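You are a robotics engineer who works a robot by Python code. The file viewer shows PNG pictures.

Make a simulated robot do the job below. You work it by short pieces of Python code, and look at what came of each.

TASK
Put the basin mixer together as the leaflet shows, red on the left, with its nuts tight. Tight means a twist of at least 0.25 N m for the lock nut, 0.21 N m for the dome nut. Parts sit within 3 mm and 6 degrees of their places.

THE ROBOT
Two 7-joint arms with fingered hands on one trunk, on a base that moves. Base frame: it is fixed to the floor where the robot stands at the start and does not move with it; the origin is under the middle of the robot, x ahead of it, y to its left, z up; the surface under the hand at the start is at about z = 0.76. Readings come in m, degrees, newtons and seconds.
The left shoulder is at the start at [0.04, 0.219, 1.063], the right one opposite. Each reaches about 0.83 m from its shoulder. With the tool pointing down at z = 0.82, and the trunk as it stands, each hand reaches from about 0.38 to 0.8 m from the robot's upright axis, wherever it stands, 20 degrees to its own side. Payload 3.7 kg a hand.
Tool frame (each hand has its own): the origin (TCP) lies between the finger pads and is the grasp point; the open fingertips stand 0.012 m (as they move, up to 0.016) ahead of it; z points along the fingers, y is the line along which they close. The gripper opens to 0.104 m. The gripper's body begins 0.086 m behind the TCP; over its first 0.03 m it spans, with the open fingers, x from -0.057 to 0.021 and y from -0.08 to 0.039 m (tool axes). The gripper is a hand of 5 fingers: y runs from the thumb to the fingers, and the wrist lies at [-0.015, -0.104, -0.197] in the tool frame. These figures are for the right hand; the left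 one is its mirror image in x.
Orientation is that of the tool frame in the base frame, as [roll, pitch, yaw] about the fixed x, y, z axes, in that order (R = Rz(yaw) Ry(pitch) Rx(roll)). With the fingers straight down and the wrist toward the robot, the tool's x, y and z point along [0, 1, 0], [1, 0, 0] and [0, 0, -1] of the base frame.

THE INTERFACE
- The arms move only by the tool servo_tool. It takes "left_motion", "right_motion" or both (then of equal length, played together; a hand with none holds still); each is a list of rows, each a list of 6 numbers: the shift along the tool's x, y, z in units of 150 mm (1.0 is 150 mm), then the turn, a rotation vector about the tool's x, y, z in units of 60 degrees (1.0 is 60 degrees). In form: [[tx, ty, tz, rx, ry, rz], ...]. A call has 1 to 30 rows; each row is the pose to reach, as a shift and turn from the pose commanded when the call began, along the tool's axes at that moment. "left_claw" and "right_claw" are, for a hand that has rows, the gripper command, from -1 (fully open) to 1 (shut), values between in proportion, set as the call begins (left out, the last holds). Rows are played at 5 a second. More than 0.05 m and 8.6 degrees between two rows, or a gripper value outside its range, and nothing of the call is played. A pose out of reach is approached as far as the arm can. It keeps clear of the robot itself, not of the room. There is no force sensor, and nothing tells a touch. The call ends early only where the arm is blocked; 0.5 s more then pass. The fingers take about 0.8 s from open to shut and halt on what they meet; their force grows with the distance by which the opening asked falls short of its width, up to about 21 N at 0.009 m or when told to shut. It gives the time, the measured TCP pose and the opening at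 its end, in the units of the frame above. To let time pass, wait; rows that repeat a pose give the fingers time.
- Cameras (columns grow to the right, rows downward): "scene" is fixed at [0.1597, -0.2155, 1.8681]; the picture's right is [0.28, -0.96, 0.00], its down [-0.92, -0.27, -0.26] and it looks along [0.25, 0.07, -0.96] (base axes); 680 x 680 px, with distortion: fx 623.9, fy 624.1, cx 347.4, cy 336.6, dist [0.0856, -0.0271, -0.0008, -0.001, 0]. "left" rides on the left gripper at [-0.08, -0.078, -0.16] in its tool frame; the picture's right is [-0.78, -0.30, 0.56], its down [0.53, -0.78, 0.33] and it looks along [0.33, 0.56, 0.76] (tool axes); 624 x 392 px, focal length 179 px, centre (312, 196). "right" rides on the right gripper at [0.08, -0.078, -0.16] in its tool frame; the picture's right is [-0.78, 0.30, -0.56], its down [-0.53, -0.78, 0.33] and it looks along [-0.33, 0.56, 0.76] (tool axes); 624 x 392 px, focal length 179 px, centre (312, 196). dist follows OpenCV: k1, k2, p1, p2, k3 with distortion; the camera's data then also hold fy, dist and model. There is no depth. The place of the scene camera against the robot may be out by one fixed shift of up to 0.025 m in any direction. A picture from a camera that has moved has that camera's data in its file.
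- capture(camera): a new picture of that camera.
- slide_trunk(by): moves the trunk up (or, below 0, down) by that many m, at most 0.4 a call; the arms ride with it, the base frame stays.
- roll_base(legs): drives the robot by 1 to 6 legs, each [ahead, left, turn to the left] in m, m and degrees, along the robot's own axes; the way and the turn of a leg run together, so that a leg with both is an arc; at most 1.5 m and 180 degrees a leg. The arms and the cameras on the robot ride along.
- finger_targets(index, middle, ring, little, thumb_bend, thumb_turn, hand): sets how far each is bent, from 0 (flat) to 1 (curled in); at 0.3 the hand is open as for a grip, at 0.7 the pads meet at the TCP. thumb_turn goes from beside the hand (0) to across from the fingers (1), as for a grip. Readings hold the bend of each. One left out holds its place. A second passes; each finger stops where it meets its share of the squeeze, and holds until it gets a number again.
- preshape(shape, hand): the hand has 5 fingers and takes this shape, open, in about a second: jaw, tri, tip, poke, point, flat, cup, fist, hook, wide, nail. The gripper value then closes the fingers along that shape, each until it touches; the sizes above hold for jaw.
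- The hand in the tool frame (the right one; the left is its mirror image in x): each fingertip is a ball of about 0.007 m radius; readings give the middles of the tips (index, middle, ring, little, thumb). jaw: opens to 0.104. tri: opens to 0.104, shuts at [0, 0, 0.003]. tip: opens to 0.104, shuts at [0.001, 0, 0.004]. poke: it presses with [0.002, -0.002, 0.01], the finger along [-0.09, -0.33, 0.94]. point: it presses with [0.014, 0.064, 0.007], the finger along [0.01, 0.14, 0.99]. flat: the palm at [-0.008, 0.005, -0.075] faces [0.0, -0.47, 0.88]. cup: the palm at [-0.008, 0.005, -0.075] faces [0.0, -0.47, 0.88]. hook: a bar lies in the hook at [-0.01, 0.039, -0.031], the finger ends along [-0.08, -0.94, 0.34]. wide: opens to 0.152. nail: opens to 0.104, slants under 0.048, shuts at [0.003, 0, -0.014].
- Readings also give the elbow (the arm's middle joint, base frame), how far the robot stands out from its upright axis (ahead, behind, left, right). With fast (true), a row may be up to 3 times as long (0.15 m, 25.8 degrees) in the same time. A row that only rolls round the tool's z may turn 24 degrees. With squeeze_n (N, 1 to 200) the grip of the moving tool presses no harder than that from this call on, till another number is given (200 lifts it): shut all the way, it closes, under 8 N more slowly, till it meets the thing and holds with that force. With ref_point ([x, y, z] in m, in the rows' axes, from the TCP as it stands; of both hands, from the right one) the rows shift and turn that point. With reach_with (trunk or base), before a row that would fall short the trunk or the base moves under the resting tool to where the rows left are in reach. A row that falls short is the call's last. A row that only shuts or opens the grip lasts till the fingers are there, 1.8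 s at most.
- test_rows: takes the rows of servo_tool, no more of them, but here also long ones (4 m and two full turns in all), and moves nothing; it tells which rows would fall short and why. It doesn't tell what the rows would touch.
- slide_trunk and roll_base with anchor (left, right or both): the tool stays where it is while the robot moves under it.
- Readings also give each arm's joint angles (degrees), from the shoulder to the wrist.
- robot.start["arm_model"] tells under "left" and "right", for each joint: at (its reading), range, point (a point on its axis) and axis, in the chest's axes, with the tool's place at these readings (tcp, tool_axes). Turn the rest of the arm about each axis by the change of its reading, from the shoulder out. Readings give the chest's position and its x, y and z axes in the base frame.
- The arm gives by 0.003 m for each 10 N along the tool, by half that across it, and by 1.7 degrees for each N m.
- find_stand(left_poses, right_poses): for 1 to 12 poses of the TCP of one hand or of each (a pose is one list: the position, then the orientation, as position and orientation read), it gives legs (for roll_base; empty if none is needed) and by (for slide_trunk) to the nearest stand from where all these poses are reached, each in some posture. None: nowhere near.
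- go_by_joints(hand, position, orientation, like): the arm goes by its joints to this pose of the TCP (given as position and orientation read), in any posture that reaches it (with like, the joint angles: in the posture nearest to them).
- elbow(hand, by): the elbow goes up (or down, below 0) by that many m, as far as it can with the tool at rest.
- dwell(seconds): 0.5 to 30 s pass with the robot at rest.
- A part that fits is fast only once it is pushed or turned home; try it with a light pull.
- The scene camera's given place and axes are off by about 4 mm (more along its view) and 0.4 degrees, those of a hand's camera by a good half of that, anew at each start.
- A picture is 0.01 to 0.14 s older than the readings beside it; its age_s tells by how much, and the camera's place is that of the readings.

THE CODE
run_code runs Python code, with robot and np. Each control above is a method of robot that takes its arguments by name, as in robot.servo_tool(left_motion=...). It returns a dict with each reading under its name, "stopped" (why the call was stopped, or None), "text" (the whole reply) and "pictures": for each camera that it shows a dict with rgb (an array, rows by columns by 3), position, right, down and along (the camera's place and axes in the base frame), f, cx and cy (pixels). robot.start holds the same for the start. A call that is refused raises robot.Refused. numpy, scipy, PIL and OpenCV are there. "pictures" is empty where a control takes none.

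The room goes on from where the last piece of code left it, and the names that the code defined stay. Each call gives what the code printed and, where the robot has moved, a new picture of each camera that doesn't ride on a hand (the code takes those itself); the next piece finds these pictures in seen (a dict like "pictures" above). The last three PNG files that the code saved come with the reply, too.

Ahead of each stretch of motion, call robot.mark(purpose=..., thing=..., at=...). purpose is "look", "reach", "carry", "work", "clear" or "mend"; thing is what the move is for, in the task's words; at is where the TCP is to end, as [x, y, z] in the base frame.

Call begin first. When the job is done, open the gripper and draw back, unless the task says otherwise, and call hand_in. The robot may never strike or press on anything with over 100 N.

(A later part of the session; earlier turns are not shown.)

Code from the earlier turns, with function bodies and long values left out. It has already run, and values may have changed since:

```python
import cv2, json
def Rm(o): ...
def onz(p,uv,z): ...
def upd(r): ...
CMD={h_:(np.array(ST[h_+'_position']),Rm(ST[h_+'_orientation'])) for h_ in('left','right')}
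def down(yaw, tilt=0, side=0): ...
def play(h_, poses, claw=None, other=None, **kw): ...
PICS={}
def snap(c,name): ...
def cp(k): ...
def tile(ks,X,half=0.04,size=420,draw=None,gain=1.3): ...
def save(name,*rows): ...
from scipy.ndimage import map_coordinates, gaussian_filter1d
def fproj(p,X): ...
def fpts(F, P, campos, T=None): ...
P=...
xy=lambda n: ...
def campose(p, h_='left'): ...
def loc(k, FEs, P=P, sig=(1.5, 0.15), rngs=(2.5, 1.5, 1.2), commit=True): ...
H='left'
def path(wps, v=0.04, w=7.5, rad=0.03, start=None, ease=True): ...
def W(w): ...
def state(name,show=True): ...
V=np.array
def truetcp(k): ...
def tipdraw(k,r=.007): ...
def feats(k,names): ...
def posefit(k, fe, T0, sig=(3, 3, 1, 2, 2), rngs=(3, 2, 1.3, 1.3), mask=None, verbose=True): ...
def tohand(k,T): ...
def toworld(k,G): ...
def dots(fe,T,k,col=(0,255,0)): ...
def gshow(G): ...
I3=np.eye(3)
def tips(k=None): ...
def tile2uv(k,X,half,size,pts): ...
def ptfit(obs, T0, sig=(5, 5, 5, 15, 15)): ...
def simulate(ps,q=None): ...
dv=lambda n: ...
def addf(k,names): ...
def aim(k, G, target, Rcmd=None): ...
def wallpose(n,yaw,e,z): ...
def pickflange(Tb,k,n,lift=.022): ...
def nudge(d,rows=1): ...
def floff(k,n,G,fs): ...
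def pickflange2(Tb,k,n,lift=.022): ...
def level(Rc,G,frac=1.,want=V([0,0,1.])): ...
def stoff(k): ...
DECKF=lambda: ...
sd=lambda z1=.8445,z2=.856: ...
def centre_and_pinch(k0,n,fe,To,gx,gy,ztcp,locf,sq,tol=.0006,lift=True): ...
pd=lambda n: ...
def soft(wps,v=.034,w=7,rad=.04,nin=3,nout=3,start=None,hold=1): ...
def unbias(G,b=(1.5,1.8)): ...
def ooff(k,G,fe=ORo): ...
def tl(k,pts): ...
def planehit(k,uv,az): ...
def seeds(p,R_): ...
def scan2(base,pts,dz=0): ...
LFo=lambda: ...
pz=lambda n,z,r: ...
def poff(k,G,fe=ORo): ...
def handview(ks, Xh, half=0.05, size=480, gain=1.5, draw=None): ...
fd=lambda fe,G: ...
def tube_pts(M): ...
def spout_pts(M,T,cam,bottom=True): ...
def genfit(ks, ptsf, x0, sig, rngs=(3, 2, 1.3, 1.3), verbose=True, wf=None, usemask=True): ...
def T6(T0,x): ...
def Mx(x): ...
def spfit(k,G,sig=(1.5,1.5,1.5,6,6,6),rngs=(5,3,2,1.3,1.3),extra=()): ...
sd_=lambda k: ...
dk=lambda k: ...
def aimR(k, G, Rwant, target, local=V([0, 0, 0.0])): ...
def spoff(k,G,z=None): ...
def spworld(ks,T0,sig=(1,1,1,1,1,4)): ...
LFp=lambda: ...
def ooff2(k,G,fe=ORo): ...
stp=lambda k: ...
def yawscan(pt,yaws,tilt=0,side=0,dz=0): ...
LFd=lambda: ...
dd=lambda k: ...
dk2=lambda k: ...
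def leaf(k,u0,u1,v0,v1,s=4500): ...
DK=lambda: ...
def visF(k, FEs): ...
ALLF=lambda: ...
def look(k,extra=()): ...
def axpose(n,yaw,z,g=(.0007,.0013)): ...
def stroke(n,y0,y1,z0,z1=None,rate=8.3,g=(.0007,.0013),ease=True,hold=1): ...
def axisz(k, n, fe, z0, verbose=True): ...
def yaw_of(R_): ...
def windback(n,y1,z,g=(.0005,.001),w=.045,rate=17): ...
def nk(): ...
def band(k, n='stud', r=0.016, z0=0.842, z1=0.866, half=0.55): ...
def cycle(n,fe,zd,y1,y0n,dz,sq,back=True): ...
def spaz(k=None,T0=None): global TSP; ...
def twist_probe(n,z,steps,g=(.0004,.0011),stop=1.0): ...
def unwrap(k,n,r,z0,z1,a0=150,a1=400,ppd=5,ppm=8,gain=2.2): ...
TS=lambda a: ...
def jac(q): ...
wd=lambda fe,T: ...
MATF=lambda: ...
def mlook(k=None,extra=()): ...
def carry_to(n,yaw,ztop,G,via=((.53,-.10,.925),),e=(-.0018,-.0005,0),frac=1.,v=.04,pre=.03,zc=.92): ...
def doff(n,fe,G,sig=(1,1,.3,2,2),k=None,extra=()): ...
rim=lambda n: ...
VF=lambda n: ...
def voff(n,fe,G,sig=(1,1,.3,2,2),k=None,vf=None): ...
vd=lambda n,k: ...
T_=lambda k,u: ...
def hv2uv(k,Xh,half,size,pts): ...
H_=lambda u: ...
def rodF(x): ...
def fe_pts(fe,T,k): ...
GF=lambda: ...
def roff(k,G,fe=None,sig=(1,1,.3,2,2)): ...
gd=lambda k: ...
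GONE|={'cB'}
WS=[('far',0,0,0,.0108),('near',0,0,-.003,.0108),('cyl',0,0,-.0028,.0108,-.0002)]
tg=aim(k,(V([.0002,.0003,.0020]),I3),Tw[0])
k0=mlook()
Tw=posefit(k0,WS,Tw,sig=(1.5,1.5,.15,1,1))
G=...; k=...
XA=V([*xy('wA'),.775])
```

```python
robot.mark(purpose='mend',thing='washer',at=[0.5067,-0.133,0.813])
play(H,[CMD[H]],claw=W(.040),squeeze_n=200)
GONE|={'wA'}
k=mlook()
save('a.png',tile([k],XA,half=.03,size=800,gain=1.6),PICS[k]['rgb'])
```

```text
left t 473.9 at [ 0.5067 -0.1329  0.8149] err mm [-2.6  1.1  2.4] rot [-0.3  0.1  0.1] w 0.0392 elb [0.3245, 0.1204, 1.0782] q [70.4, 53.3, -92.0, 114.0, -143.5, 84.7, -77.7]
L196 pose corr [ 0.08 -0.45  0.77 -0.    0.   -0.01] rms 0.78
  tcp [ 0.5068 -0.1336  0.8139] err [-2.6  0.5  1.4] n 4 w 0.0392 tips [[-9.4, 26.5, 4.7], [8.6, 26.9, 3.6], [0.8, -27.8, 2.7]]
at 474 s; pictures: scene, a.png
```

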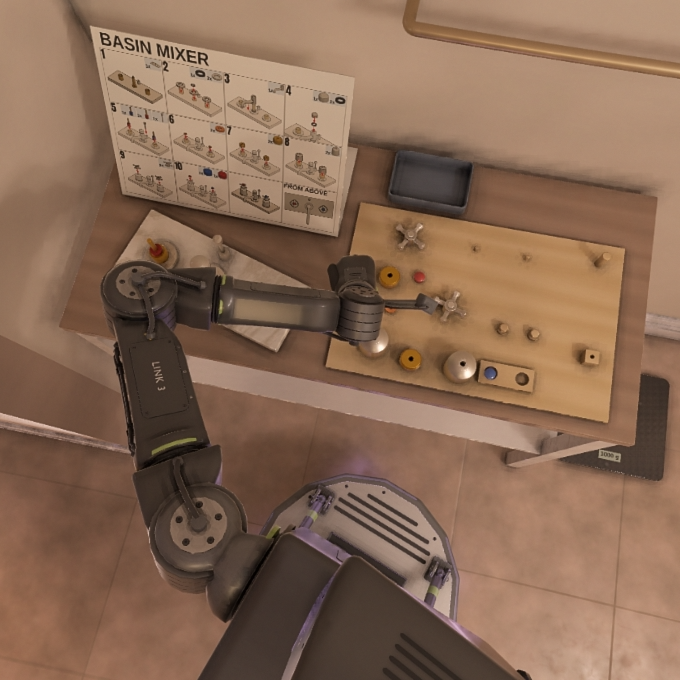

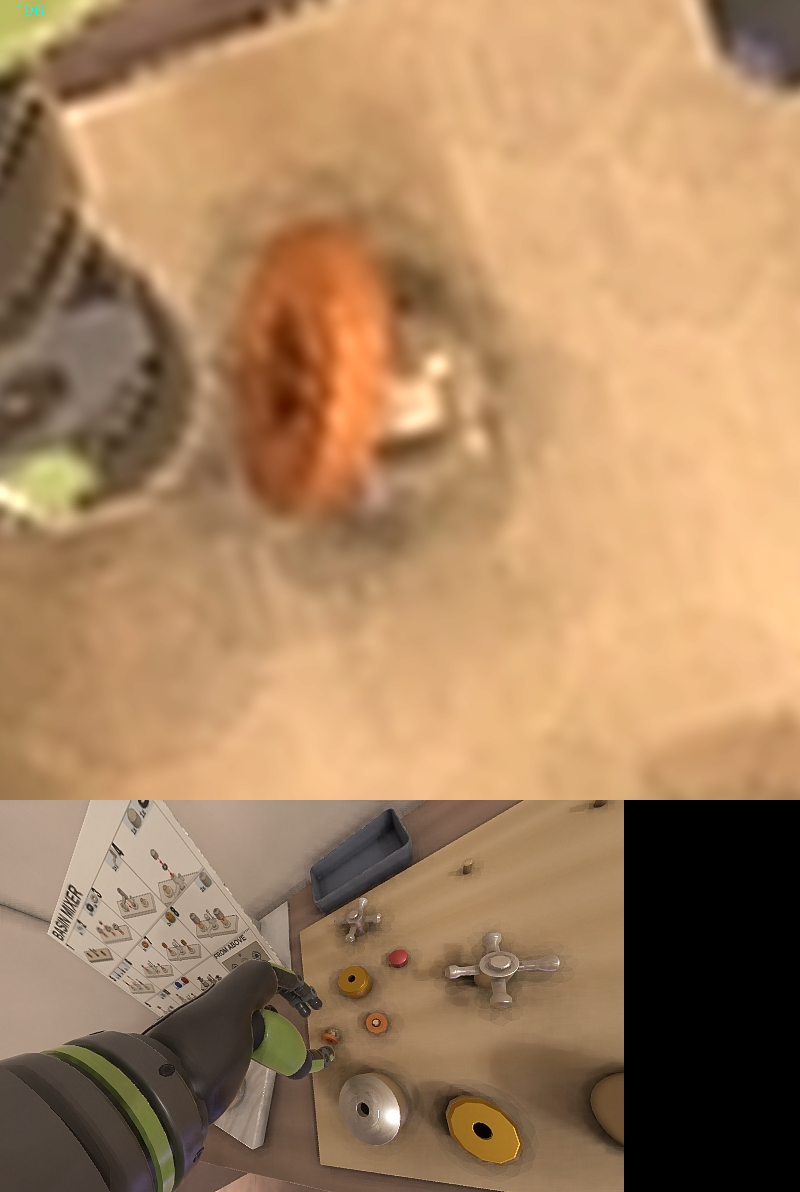

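```python
def orange(p):
    im=p['rgb'].astype(float); return (im[...,0]-im[...,2]*.55-im[...,1]*.9)/(im.sum(2)+30)*3
def disc_sil(T,r,t,cam,n=48):
    # silhouette of a disc (origin mid-plane) as seen from cam
    a=np.arange(n)/n*2*np.pi; u=np.c_[np.cos(a),np.sin(a),0*a]; c=T[1].T@(cam-T[0]); s=np.sign(c[2])
    zz=np.where((u*r-c)[:,:2].__mul__(u[:,:2]).sum(1)<0,-s*t/2,s*t/2); Q=u*r; Q[:,2]=zz
    return Q@T[1].T+T[0],np.c_[-u[:,1],u[:,0],0*a]@T[1].T
def lean(x):  # x: dx,dy (mm) of centre from the peg, azimuth of the face normal, tilt
    R_=Rm([0,0,x[2]])@Rm([0,x[3],0]); th=np.radians(x[3]); return (V([P['wAx']+x[0]/1e3,P['wAy']+x[1]/1e3,.7685+.0109*np.sin(th)+.0018*np.cos(th)]),R_)
def wpts(x,kk):
    T=lean(x); Q,t=disc_sil(T,.0109,x[4]/1e3,cp(kk)['position']); q2,t2=fpts(('all',0,0,x[4]/2e3,.0109),P,cp(kk)['position'],T); return np.vstack([Q,q2]),np.vstack([t,t2])
x=genfit([k],wpts,[-7.5,3.5,152,70,3.6],[3,3,10,10,.5],(3,2,1.3)); Tl=lean(x); print(Tl[0])
S=cp('S182'); edge=[onz(S,u,.7685) for u in((327,368),(361,203))]; print(edge)
save('a.png',np.hstack([tile([k],XA,half=.03,size=700,gain=1.6,draw=[(wpts(x,k)[0],(0,255,0)),(pz('wA',.7775,.0075),(0,0,255)),(pz('wA',.7835,.0032),(0,0,255))]),tile(['L192'],XA,half=.06,size=700,draw=[(np.linspace(edge[0],edge[1],80),(0,255,0))])]))
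```

```text
x [ -6.02   3.78 162.18  66.56   3.31] 
 sd [0.14 0.21 1.16 0.94 0.28] med 0.25 n 75
[ 0.5003 -0.1298  0.7792]
[array([ 0.3711, -0.1097,  0.7685]), array([ 0.7004, -0.079 ,  0.7685])]
at 474 s; pictures: a.png
```

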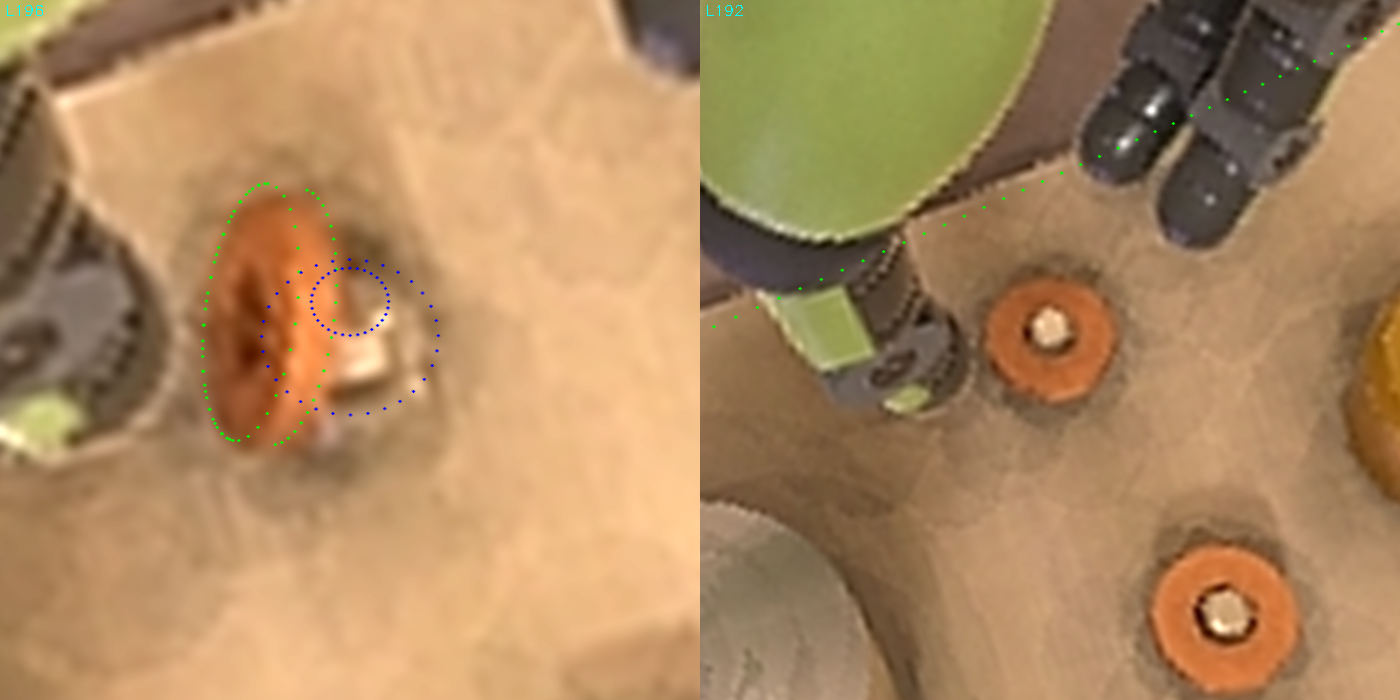

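```python
Rg=down(5); tipn=V([-.002,.020,-.0085]); nh=V([np.cos(np.radians(162)),np.sin(np.radians(162)),0])
st=V([.5059,-.1316,.7860])-nh*.009; tg=(st-Rg@tipn-V([-.002,.0003,.001]),Rg); print(tg[0])
robot.mark(purpose='mend',thing='washer',at=[float(a) for a in tg[0]])
play(H,path([(V([.503,-.134,.845]),Rg)],v=.025)); upd(robot.preshape(shape='nail',hand=H))
play(H,[CMD[H]],claw=W(.040))
play(H,path([tg],v=.018)+[tg])
k=mlook(); pp,R_=truetcp(k); print(pp+R_@tipn)
save('a.png',tile([k],XA+[0,0,.008],half=.04,size=800,gain=1.6,draw=[(wpts(x,k)[0],(0,255,0)),(pp+R_@tipn,(255,0,255)),(pz('wA',.7835,.0032),(0,0,255))]))
```

```text
[ 0.4964 -0.1344  0.7765]
left t 475.0 at [ 0.4986 -0.1326  0.8469] err mm [-4.4  1.4  1.9] rot [-0.2 -0.  -0.1] w 0.0393 elb [0.307, 0.1478, 1.0978] q [73.8, 59.8, -91.9, 120.3, -143.0, 76.9, -91.2]
left t 477.5 at [ 0.4988 -0.1327  0.8466] err mm [-4.2  1.3  1.6] rot [-0.2  0.1 -0. ] w 0.0411 elb [0.307, 0.1478, 1.0978] q [73.7, 59.7, -91.9, 120.3, -143.0, 76.9, -91.1]
left t 479.0 at [ 0.4926 -0.134   0.7791] err mm [-3.8  0.4  2.6] rot [-0.3  0.1 -0.1] w 0.0411 elb [0.3089, 0.1365, 1.0683] q [65.7, 56.9, -95.3, 115.6, -152.8, 71.8, -85.7]
L197 pose corr [-0.32 -0.34 -0.75 -0.    0.01 -0.  ] rms 1.15
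  tcp [ 0.4933 -0.1354  0.7771] err [-3.1 -0.9  0.6] n 3 w 0.0411 tips [[-0.9, 27.1, -13.6], [8.9, -4.1, -48.4], [-1.6, -28.0, -14.3]]
[ 0.5134 -0.1356  0.7856]
at 479 s; pictures: scene, a.png
```

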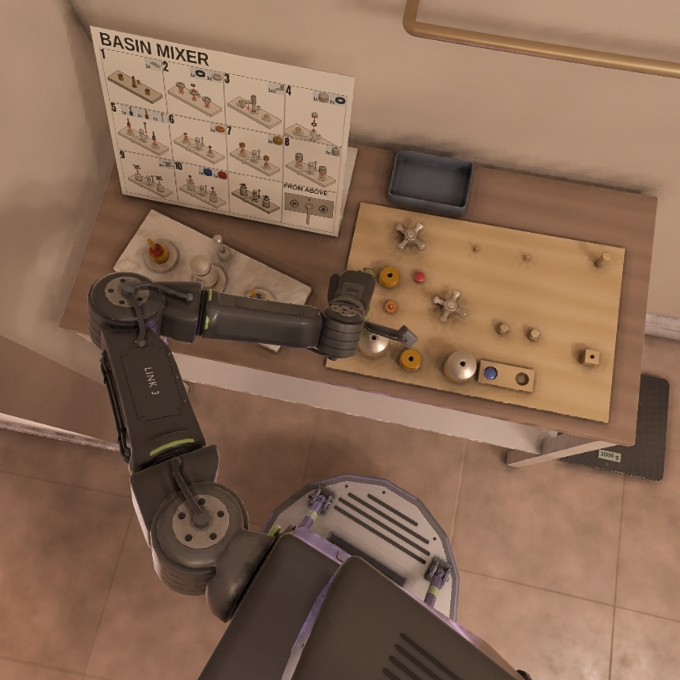

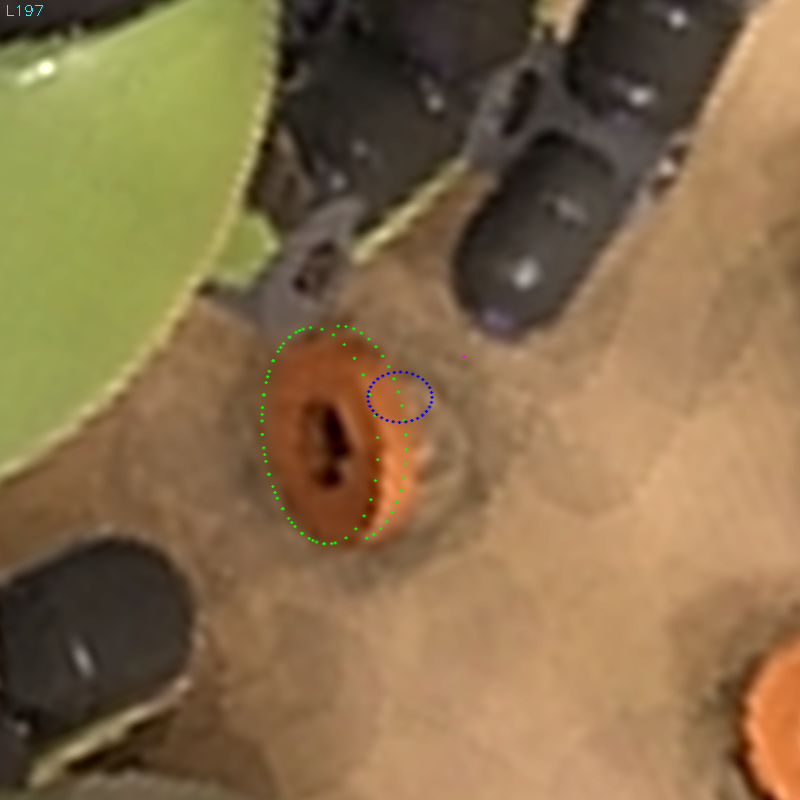

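```python
c=CMD[H]; e_=c[0]+nh*.025+[0,.001,0]; play(H,path([(e_,c[1])],v=.005)+[(e_,c[1])])
k=mlook()
save('a.png',tile([k],XA+[-.015,.005,0],half=.05,size=800,gain=1.6,draw=[(pz('wA',.7835,.0032),(0,0,255))]))
```

```text
left t 480.7 at [ 0.4686 -0.1246  0.7766] err mm [-4.   1.1  0.1] rot [-0.2  0.1 -0. ] w 0.0411 elb [0.2927, 0.1509, 1.0675] q [64.1, 59.7, -95.9, 120.2, -155.3, 72.9, -83.7]
L198 pose corr [ 0.01  0.45 -0.08  0.01 -0.01 -0.01] rms 1.21
  tcp [ 0.4706 -0.1251  0.7752] err [-2.   0.6 -1.3] n 3 w 0.0411 tips [[-0.9, 27.1, -13.6], [8.9, -4.1, -48.4], [-1.6, -28.0, -14.3]]
at 481 s; pictures: scene, a.png
```

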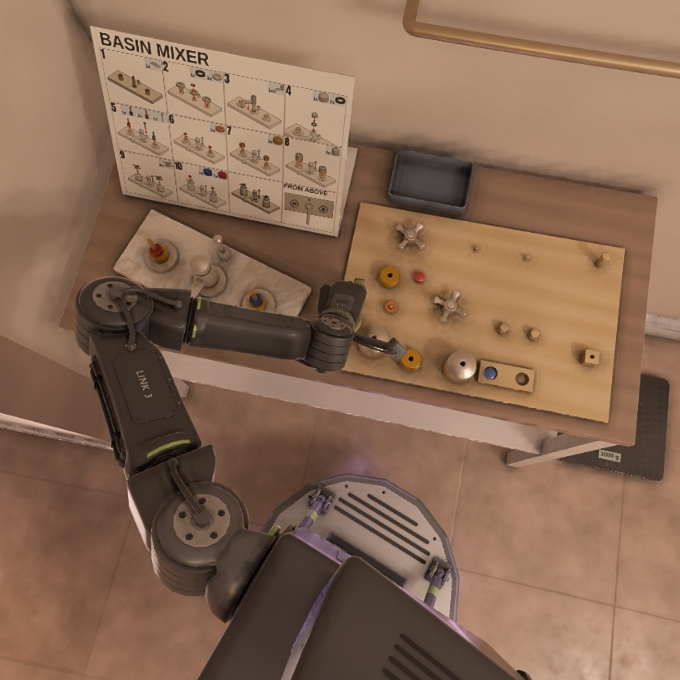

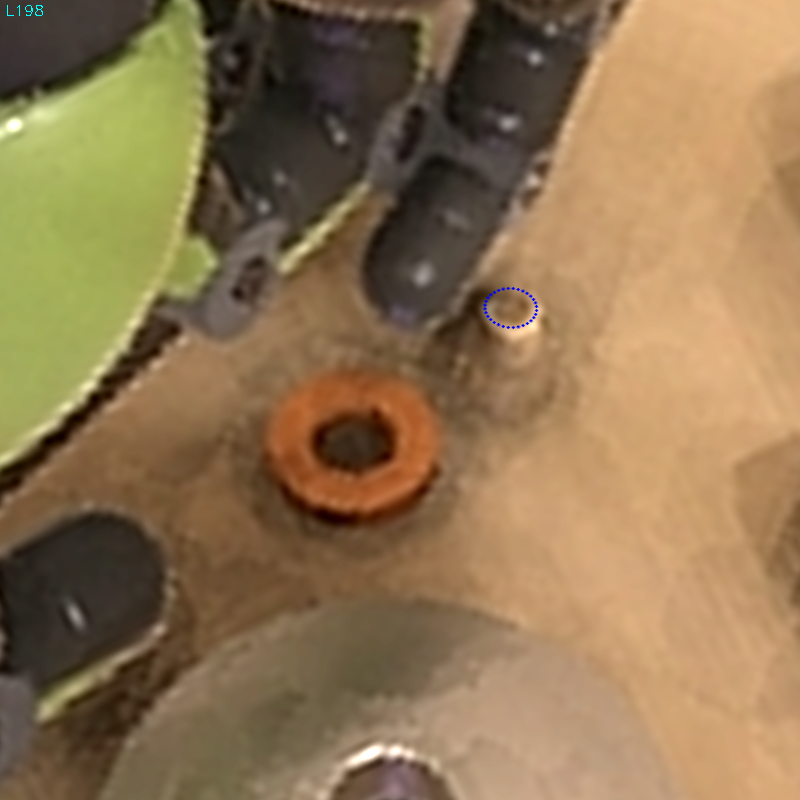

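```python
def wfit(k,T0,sig,r=.0110,t=.0038,rngs=(3,2,1.3)):
    fe=[('far',0,0,0,r),('near',0,0,-t,r),('near',0,0,0,.0046)]
    return posefit(k,fe,T0,sig=sig,rngs=rngs)
X0=onz(cp(k),tile2uv(k,XA+[-.015,.005,0],.05,800,[(355,438)])[0],.7723); print(X0)
x=genfit([k],lambda x,kk:fe_pts([('far',0,0,0,x[2]/1e3),('near',0,0,0,x[2]/1e3),('near',0,0,-x[3]/1e3,x[2]/1e3),('near',0,0,0,x[4]/1e3)],(V([X0[0]+x[0]/1e3,X0[1]+x[1]/1e3,.7685+x[3]/1e3]),I3),kk),[0,0,11,3.8,4.6],[2,2,.5,.7,.5],(1.5,1.2))
WS=[('far',0,0,0,.0110),('near',0,0,-.0038,.0110),('near',0,0,0,.0046)]
Tw=(V([X0[0]+x[0]/1e3,X0[1]+x[1]/1e3,.7723]),I3); print(Tw[0])
Rg=down(85); g=V([-.0021,-.0012,0]); tg=(V([*Tw[0][:2],.772])-Rg@g-V([-.002,0,.0005]),Rg); c=CMD[H]
ps=path([(c[0]+[.005,0,.045],down(15)),(tg[0]+[0,0,.047],down(78)),tg],v=.025,w=8,rad=.012)+[tg]; simulate(ps); play(H,ps,claw=W(.034))
k=mlook(); Tw=posefit(k,WS,Tw,sig=(2,2,.1,.3,.3)); gshow(tohand(k,Tw))
save('a.png',handview([k],[0,0,-.005],.05,800,draw=wd(WS,Tw)),PICS[k]['rgb'])
```

```text
[ 0.4846 -0.1271  0.7723]
 x [-0.28  0.   10.7   4.03  5.34] 
 sd [0.22 0.22 0.16 0.37 0.2 ] med 0.1 n 55
[ 0.4844 -0.1271  0.7723]
sim: rows 14 margin 1.0 elbow ymax 0.147 end q [  67.   35.  -90.   91. -124.  111.  -23.] [0.3576 0.0367 1.0413]
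left t 483.8 at [ 0.4822 -0.124   0.7736] err mm [-2.2  1.7  2.1] rot [ 0.2 -0.1  0. ] w 0.0342 elb [0.3711, 0.0284, 1.0897] q [77.9, 34.6, -106.5, 92.9, -113.7, 102.9, -17.6]
L199 pose corr [-0.38 -0.84  0.38 -0.    0.01 -0.  ] rms 0.97
  tcp [ 0.4816 -0.1259  0.7717] err [-2.8 -0.1  0.2] n 2 w 0.0342 tips [[-2.8, 24.4, -14.0], [9.4, -4.0, -47.0], [-2.0, -24.6, -15.3]]
 fit L199 d [ 0.18  0.18 -0.    0.   -0.01] sd [0.18 0.17 0.1  0.3  0.3 ] med 0.22 n 42
  in hand mm [-3.02 -0.79 -0.59] axis [-0.07  0.17]
at 484 s; pictures: scene, a.png
```

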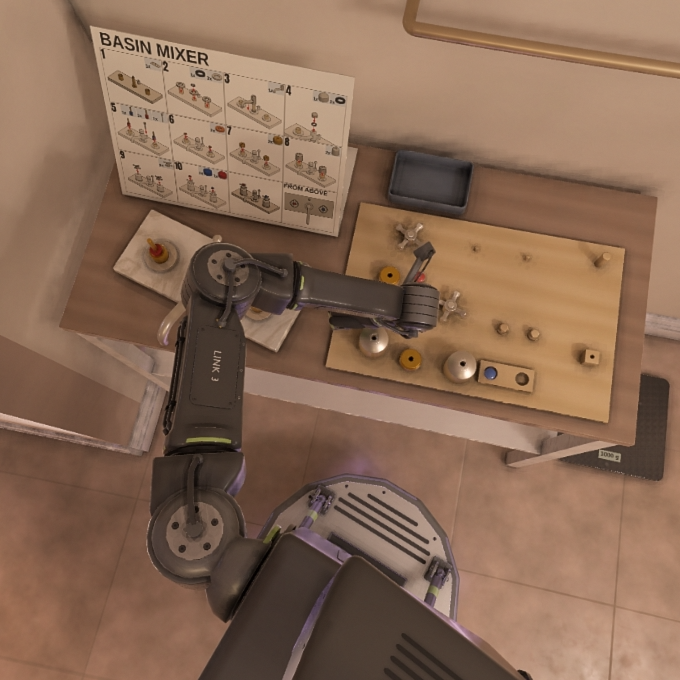

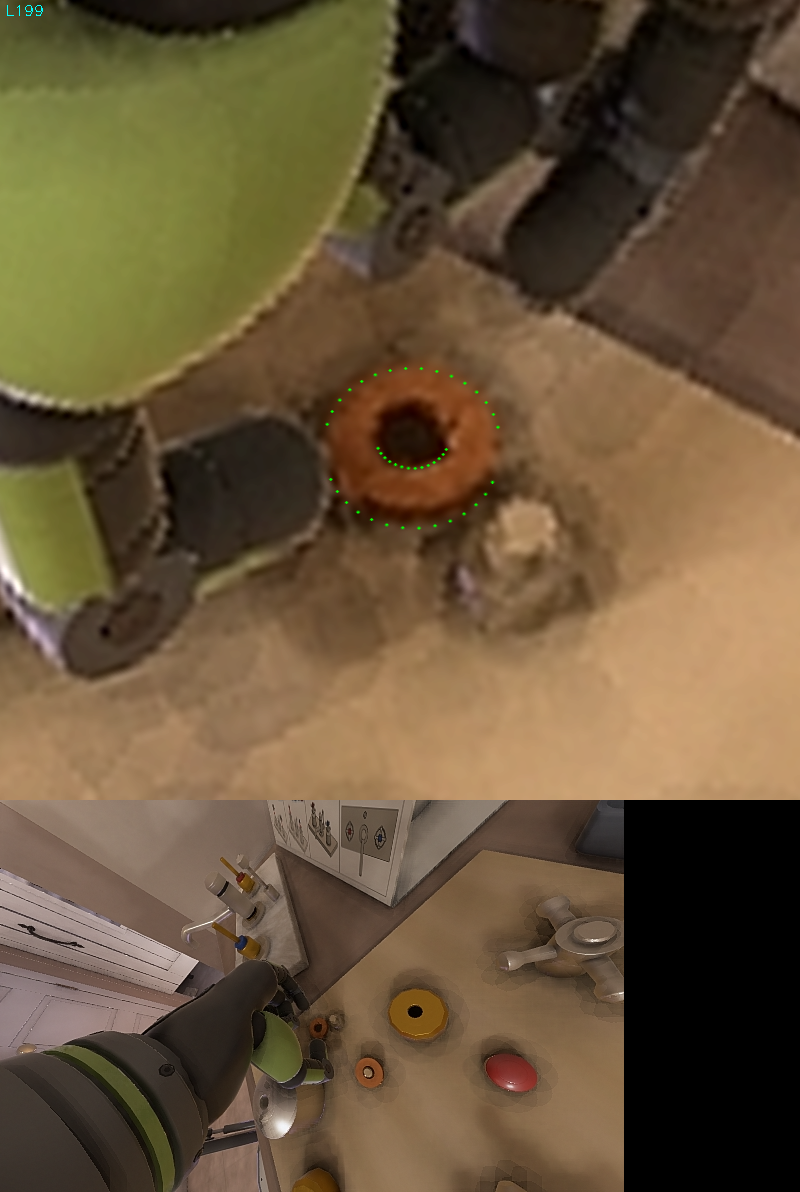

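```python
WS=[('far',0,0,0,.0108),('near',0,0,-.0039,.0108),('near',0,0,0,.0046)]
Tw=(V([*Tw[0][:2],.7724]),I3); Tw=posefit(k,WS,Tw,sig=(2,2,.05,.1,.1)); g=tohand(k,Tw)[0]; pp,R_=truetcp(k)
d=R_@V([g[0]+.0017,g[1]+.0010,0]); d[2]=.7590-pp[2]; c=CMD[H]
play(H,[(c[0]+[d[0],d[1],d[2]*f],c[1]) for f in (.3,.65,.9,1,1)])
k=mlook(); Tw=posefit(k,WS,Tw,sig=(2,2,.05,.1,.1)); gshow(tohand(k,Tw))
save('a.png',handview([k],[0,0,-.012],.04,800,draw=wd(WS,Tw),gain=1.9))
```

```text
fit L199 d [-0.02 -0.07 -0.    0.    0.  ] sd [0.17 0.16 0.05 0.1  0.1 ] med 0.2 n 43
left t 484.8 at [ 0.4815 -0.1251  0.7605] err mm [-4.2  0.6  1.7] rot [ 0.3 -0.1 -0.1] w 0.0345 elb [0.371, 0.0245, 1.0803] q [76.7, 33.8, -106.9, 91.2, -114.5, 101.7, -17.9]
L200 pose corr [-0.45 -0.54  0.18 -0.    0.01 -0.01] rms 1.02
  tcp [ 0.4826 -0.1264  0.7605] err [-3.1 -0.7  1.8] n 2 w 0.0345 tips [[-2.8, 24.4, -14.0], [9.4, -4.0, -47.0], [-2.0, -24.6, -15.3]]
 fit L200 d [-0.17  0.2  -0.    0.    0.  ] sd [0.19 0.16 0.05 0.1  0.1 ] med 0.24 n 41
  in hand mm [ -1.81  -0.2  -11.86] axis [-0.08  0.28]
at 485 s; pictures: scene, a.png
```

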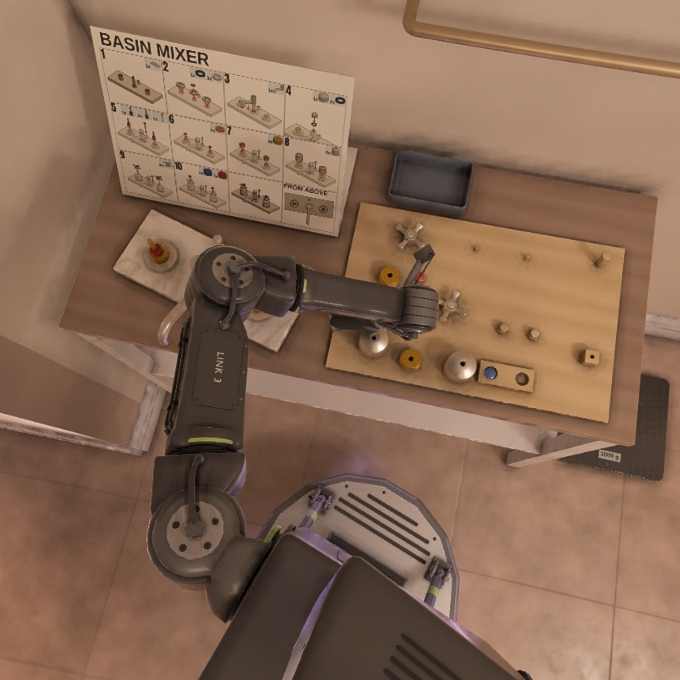

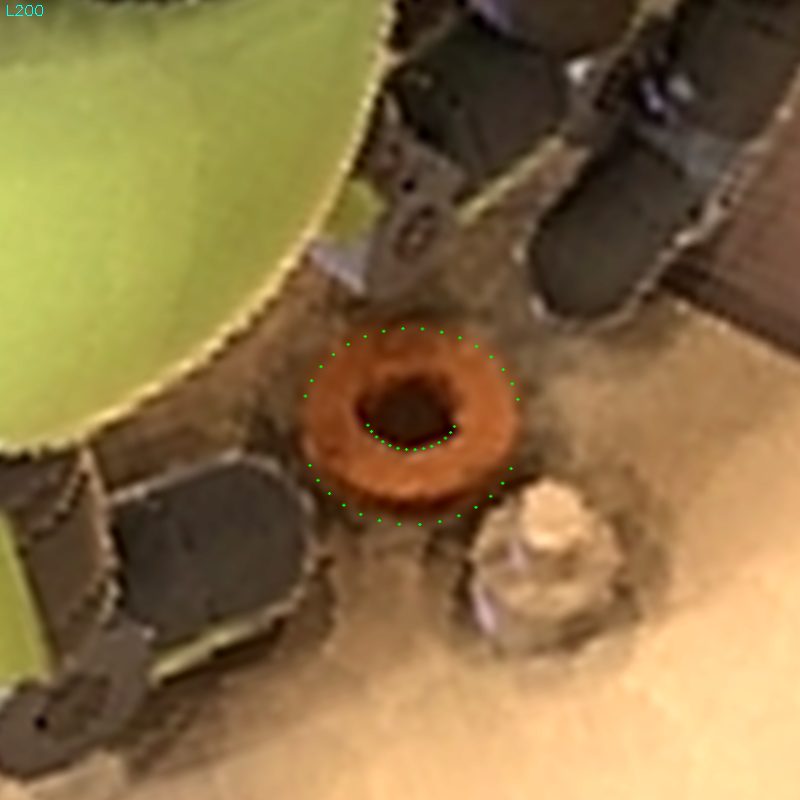

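```python
nudge([0,0,-.0012])
play(H,[CMD[H]],claw=1,squeeze_n=3)
k0=mlook(); T=posefit(k0,WS,Tw,sig=(2,2,.3,3,3)); G=tohand(k0,T); gshow(G)
robot.mark(purpose='carry',thing='washer',at=[0.4847,0.2434,0.812])
c=CMD[H]; play(H,[(c[0]+[0,0,z],c[1]) for z in (.003,.007,.013,.021,.029,.035)])
k=nk(); state(k); T=posefit(k,WS,toworld(k,(G[0]+[0,0,.0015],G[1])),sig=(2,2,1,6,6),rngs=(4,3,2,1.3)); G=tohand(k,T); gshow(G)
save('a.png',handview([k0,k],[0,0,-.012],.035,700,draw=fd(WS,G),gain=1.8))
```

```text
left t 485.1 at [ 0.4815 -0.1251  0.7604] err mm [-4.2  0.6  2.8] rot [ 0.3 -0.2 -0.1] w 0.0345 elb [0.371, 0.0245, 1.0803] q [76.6, 33.8, -106.9, 91.2, -114.6, 101.7, -17.8]
left t 485.8 at [ 0.4815 -0.125   0.7601] err mm [-4.2  0.7  2.5] rot [ 0.3 -0.2 -0.1] w 0.0243 elb [0.3711, 0.0265, 1.0776] q [76.6, 33.9, -106.9, 91.2, -114.6, 101.7, -17.8]
L201 pose corr [-0.39 -0.42  0.5  -0.    0.01 -0.01] rms 1.01
  tcp [ 0.4826 -0.1261  0.7604] err [-3.1 -0.4  2.8] n 2 w 0.0243 tips [[-3.7, 18.6, -14.2], [9.4, -4.0, -47.0], [-2.4, -20.5, -14.9]]
 fit L201 d [0.07 0.07 0.01 0.49 0.44] sd [0.24 0.24 0.3  2.03 2.54] med 0.2 n 35
  in hand mm [ -1.92  -0.38 -11.97] axis [-0.67 -0.17]
left t 487.5 at [ 0.4827 -0.1254  0.7935] err mm [-3.   0.3  0.9] rot [ 0.2 -0.1 -0.1] w 0.001 elb [0.375, 0.0308, 1.1067] q [83.3, 34.8, -109.6, 95.1, -109.4, 102.8, -17.0]
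L202 cam-tcp [ 0.4848 -0.1268  0.792 ] minus cmd [-0.9 -1.1 -0.6] rot [ 0.33 -0.22  0.  ] 
  tips [[-4.0, 4.1, -14.4], [9.4, -4.0, -47.0], [-2.5, -12.1, -14.6]] [0.76, 0.93, 0.95, 0.96, 0.5, 1.0] 0.001
 fit L202 d [3.07 2.39 0.26 5.66 6.49] sd [0.44 0.56 0.91 3.99 3.64] med 0.39 n 33
  in hand mm [ -4.77   2.27 -10.71] axis [-7.6  -5.23]
at 488 s; pictures: scene, a.png
```

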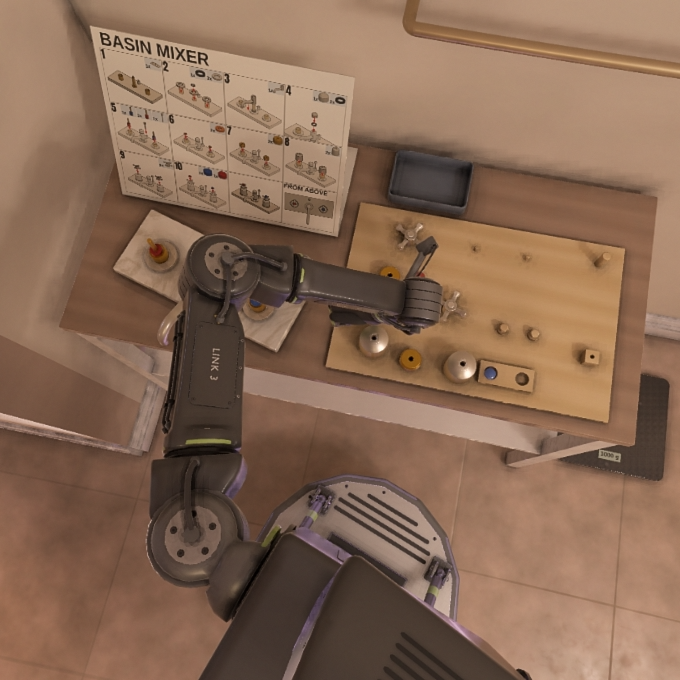

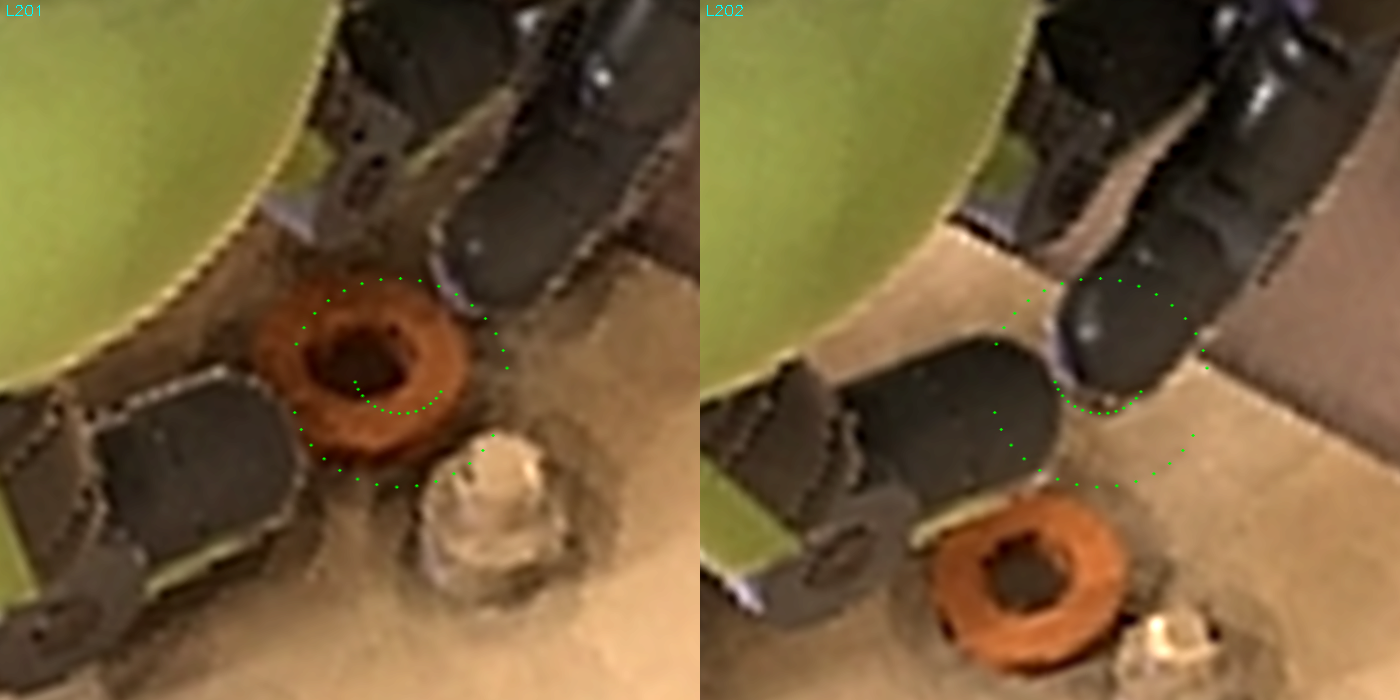

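```python
robot.mark(purpose='mend',thing='washer',at=[0.483,-0.126,0.760])
loc(k,[F for F in visF(k,MATF()) if F[1][:-1] not in GONE],sig=(1,.07)); Tw=posefit(k,WS,Tw,sig=(3,3,.05,.1,.1),rngs=(4,3,2,1.3)); print(Tw[0])
tg=aim(k,(V([-.0024,-.0008,0]),I3),[*Tw[0][:2],.7645]); c=CMD[H]
play(H,[c]+path([tg],v=.01)+[tg],claw=W(.032),squeeze_n=200)
k=mlook(); Tw=posefit(k,WS,Tw,sig=(2,2,.05,.1,.1)); g=tohand(k,Tw)[0]; gshow(tohand(k,Tw)); pp,R_=truetcp(k)
d=R_@V([g[0]+.0024,g[1]+.0008,0]); d[2]=.7594-pp[2]; c=CMD[H]
play(H,[(c[0]+[d[0],d[1],d[2]*f],c[1]) for f in (.5,1,1)])
k=mlook(); Tw=posefit(k,WS,Tw,sig=(2,2,.05,.1,.1)); gshow(tohand(k,Tw))
save('a.png',handview([k],[0,0,-.012],.035,700,draw=wd(WS,Tw),gain=1.9))
```

```text
L202 pose corr [-2.17 -0.63  0.62 -0.    0.01 -0.01] rms 1.29
 fit L202 d [ 2.99 -0.35 -0.   -0.    0.  ] sd [0.19 0.2  0.05 0.1  0.1 ] med 0.62 n 39
[ 0.4873 -0.1272  0.7724]
left t 489.6 at [ 0.4854 -0.1237  0.7664] err mm [-2.7  0.7  1.9] rot [ 0.3 -0.1 -0.1] w 0.0321 elb [0.3786, 0.0232, 1.0931] q [80.3, 33.5, -110.7, 91.5, -111.5, 99.9, -17.5]
L203 pose corr [-1.53 -2.16  0.31 -0.    0.01  0.01] rms 1.26
  tcp [ 0.4858 -0.1257  0.7642] err [-2.2 -1.3 -0.3] n 3 w 0.0321 tips [[-1.5, 23.3, -13.8], [9.4, -4.0, -47.0], [-1.7, -24.2, -14.4]]
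 fit L203 d [-0.81  1.74  0.   -0.    0.  ] sd [0.23 0.21 0.05 0.1  0.1 ] med 0.35 n 26
  in hand mm [-0.66  0.41 -8.2 ] axis [-0.07  0.29]
left t 491.2 at [ 0.4854 -0.1247  0.7627] err mm [-1.  -1.6  3. ] rot [-0.  -0.2 -0.1] w 0.0318 elb [0.3731, 0.0235, 1.0878] q [80.0, 33.7, -110.7, 91.7, -111.8, 99.5, -17.3]
L204 pose corr [-1.5  -0.84  0.35 -0.    0.01 -0.01] rms 1.18
  tcp [ 0.4843 -0.1251  0.7625] err [-2.1 -2.1  2.9] n 2 w 0.0318 tips [[-1.5, 23.3, -13.8], [9.4, -4.0, -47.0], [-1.4, -23.0, -16.3]]
 fit L204 d [ 0.36  1.54  0.   -0.    0.  ] sd [0.25 0.21 0.05 0.1  0.1 ] med 0.51 n 31
  in hand mm [-2.51  1.49 -9.85] axis [-0.18  0.03]
at 491 s; pictures: scene, a.png
```

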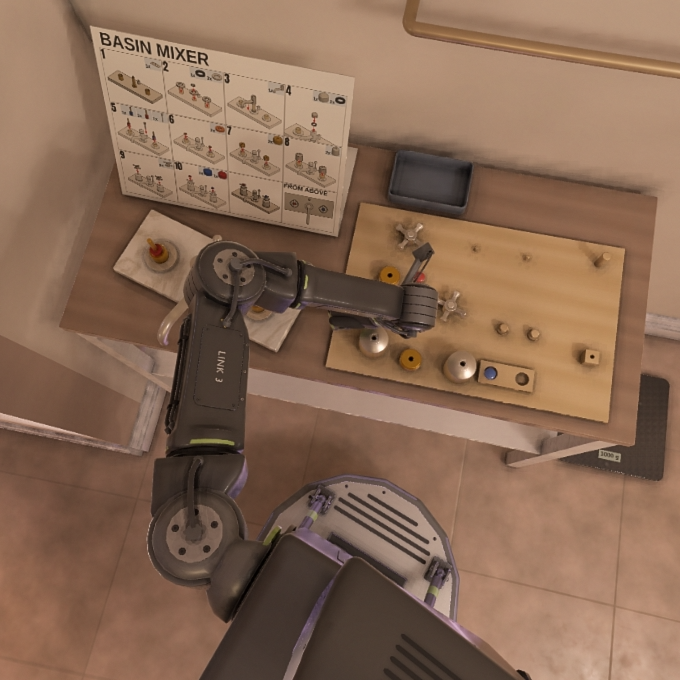

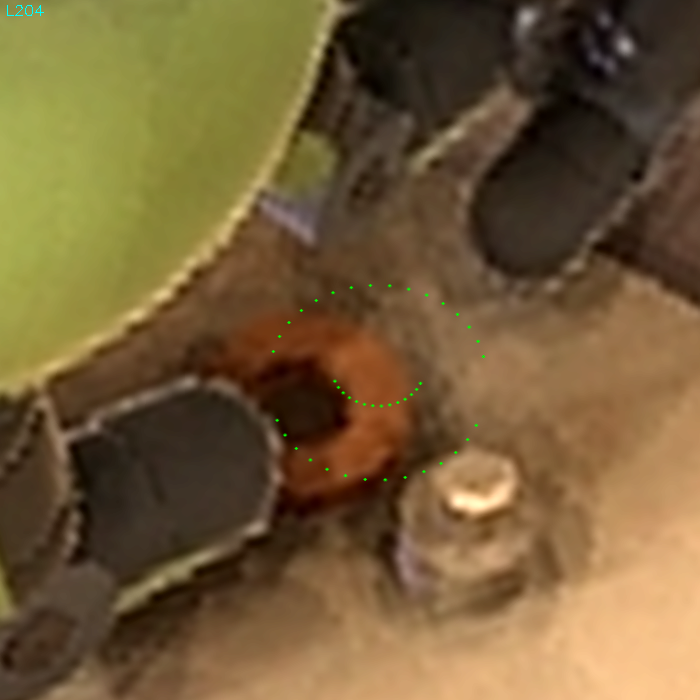

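```python
def wfind(k,X0,z,half=.025,r=.0108):
    # brute-force match of an orange annulus on the plane z
    p=cp(k); g=np.arange(-half,half,.00025); Q=np.stack([X0[0]+g[:,None]+0*g[None],X0[1]+g[None]+0*g[:,None],z+0*g[:,None]*g[None]],-1)
    uv=fproj(p,Q.reshape(-1,3)); im=p['rgb'].astype(float); s=(im[...,0]-im[...,1])/(im[...,0]+im[...,1]+10)
    m=np.clip((map_coordinates(s,[uv[:,1],uv[:,0]],order=1).reshape(len(g),-1)-.16)/.12,0,1)
    kk=np.arange(-56,57)*.00025; rr=np.hypot(kk[:,None],kk[None]); K=((rr<r)&(rr>.0052))*1.-((rr>r+.0008)&(rr<.0138))*.7-(rr<.004)*1.
    sc=cv2.filter2D(m,-1,K,borderType=cv2.BORDER_CONSTANT); i,j=np.unravel_index(sc.argmax(),sc.shape); return V([X0[0]+g[i],X0[1]+g[j],z])
for q in ('L200','L202','L203','L204'): print(q,wfind(q,Tw[0],.7724), tohand(q,(wfind(q,Tw[0],.7724),I3))[0]*1000)
Tw=(wfind(k,Tw[0],.7724),I3); Tw=posefit(k,WS,Tw,sig=(1,1,.05,.1,.1),rngs=(1.5,1.2)); g=tohand(k,Tw)[0]; gshow(tohand(k,Tw)); pp,R_=truetcp(k)
d=R_@V([g[0]+.0024,g[1]+.0008,0]); c=CMD[H]; d+=V([0,-.0012,0])
play(H,[(c[0]+[0,0,.006],c[1]),(c[0]+[d[0]*.6,d[1]*.6,.009],c[1]),(c[0]+[d[0],d[1],.007],c[1]),(c[0]+[d[0],d[1],.005],c[1]),(c[0]+[d[0],d[1],.005],c[1])])
k=mlook(); Tw=posefit(k,WS,(wfind(k,Tw[0],.7724),I3),sig=(1,1,.05,.1,.1),rngs=(1.5,1.2)); gshow(tohand(k,Tw))
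save('a.png',handview([k],[0,0,-.012],.035,700,draw=wd(WS,Tw),gain=1.9))
```

```text
L200 [ 0.4854 -0.1284  0.7724] [ -2.9885  -1.6611 -11.8613]
L202 [ 0.4869 -0.1351  0.7724] [-4.8439 -7.4115 20.2022]
L203 [ 0.4871 -0.1346  0.7724] [-2.0957 -8.7077 -8.2419]
L204 [ 0.4841 -0.1309  0.7724] [-0.3778 -5.7281 -9.8601]
 fit L204 d [ 0.54 -0.77 -0.    0.    0.  ] sd [0.2  0.21 0.05 0.1  0.1 ] med 0.43 n 36
  in hand mm [-0.99 -6.45 -9.86] axis [-0.17  0.02]
left t 492.3 at [ 0.4819 -0.1299  0.7636] err mm [-2.6 -0.1 -1.1] rot [ 0.1 -0.1  0. ] w 0.0327 elb [0.3779, 0.0185, 1.0931] q [80.2, 32.9, -110.3, 92.0, -111.2, 100.4, -16.6]
L205 pose corr [-0.9  -0.55  0.23 -0.    0.01 -0.01] rms 1.05
  tcp [ 0.4819 -0.1313  0.7653] err [-2.7 -1.5  0.6] n 2 w 0.0327 tips [[-1.5, 23.3, -13.8], [9.4, -4.0, -47.0], [-2.1, -24.3, -14.5]]
 fit L205 d [-0.88  0.46  0.    0.    0.  ] sd [0.17 0.21 0.05 0.1  0.1 ] med 0.25 n 39
  in hand mm [-2.27 -6.18 -7.15] axis [-0.08  0.09]
at 492 s; pictures: scene, a.png
```

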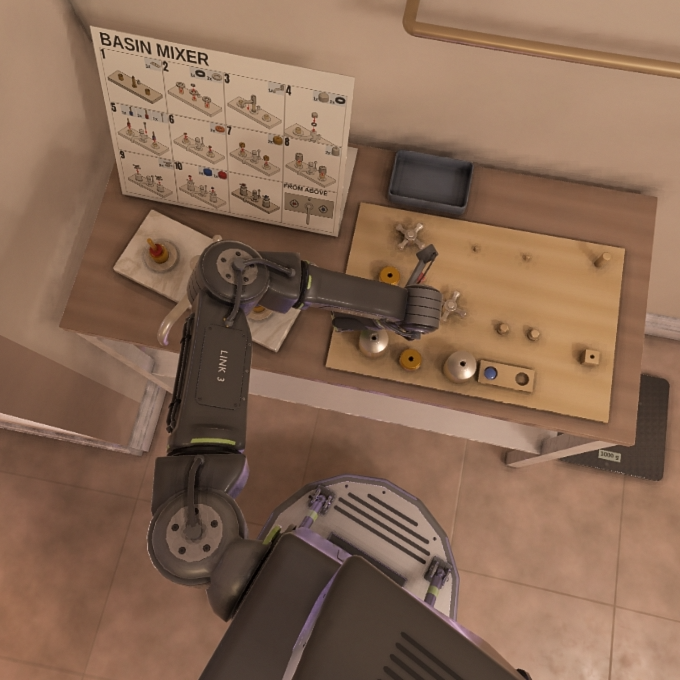

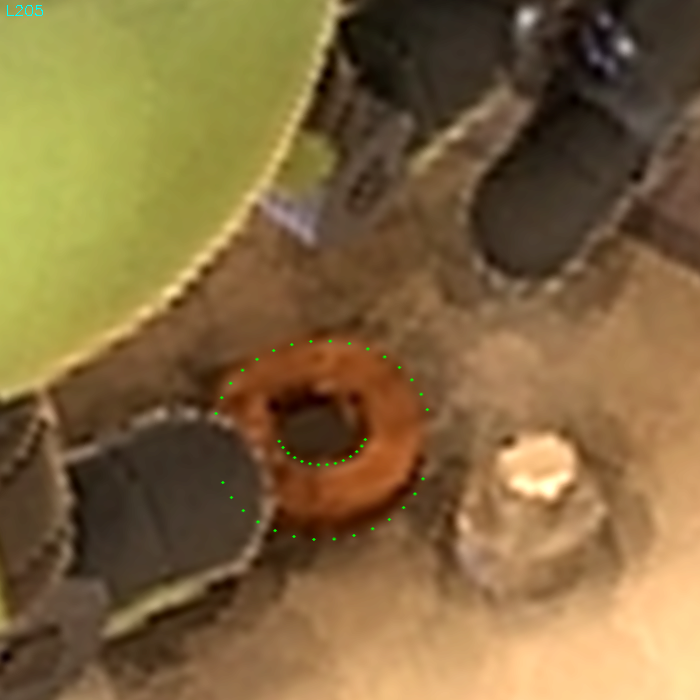

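```python
g=tohand(k,Tw)[0]; pp,R_=truetcp(k); d=R_@V([g[0]+.0024,g[1]+.0006,0]); c=CMD[H]; dz=.7596-pp[2]
play(H,[(c[0]+[d[0]*.7,d[1]*.7,.001],c[1]),(c[0]+[d[0],d[1],0],c[1]),(c[0]+[d[0],d[1],dz*.6],c[1]),(c[0]+[d[0],d[1],dz],c[1]),(c[0]+[d[0],d[1],dz],c[1])])
k=mlook(); Tw=posefit(k,WS,(wfind(k,Tw[0],.7724),I3),sig=(1.5,1.5,.05,.1,.1),rngs=(2,1.5,1.2)); gshow(tohand(k,Tw))
save('a.png',handview([k],[0,0,-.012],.035,700,draw=wd(WS,Tw),gain=1.9))
```

```text
left t 493.4 at [ 0.4819 -0.1343  0.7611] err mm [-2.   1.   2.1] rot [ 0.1 -0.   0.1] w 0.0327 elb [0.3769, 0.015, 1.089] q [79.5, 31.9, -110.4, 90.9, -111.3, 100.2, -16.3]
L206 pose corr [-1.86 -0.4   0.71 -0.    0.01 -0.01] rms 1.34
  tcp [ 0.4813 -0.1362  0.7603] err [-2.6 -0.9  1.2] n 2 w 0.0327 tips [[-1.5, 23.3, -13.8], [9.4, -4.0, -47.0], [-2.2, -23.7, -14.2]]
 fit L206 d [-0.91  0.76  0.    0.   -0.  ] sd [0.16 0.16 0.05 0.1  0.1 ] med 0.27 n 41
  in hand mm [ -2.04  -2.31 -12.15] axis [-0.11  0.14]
at 493 s; pictures: scene, a.png
```

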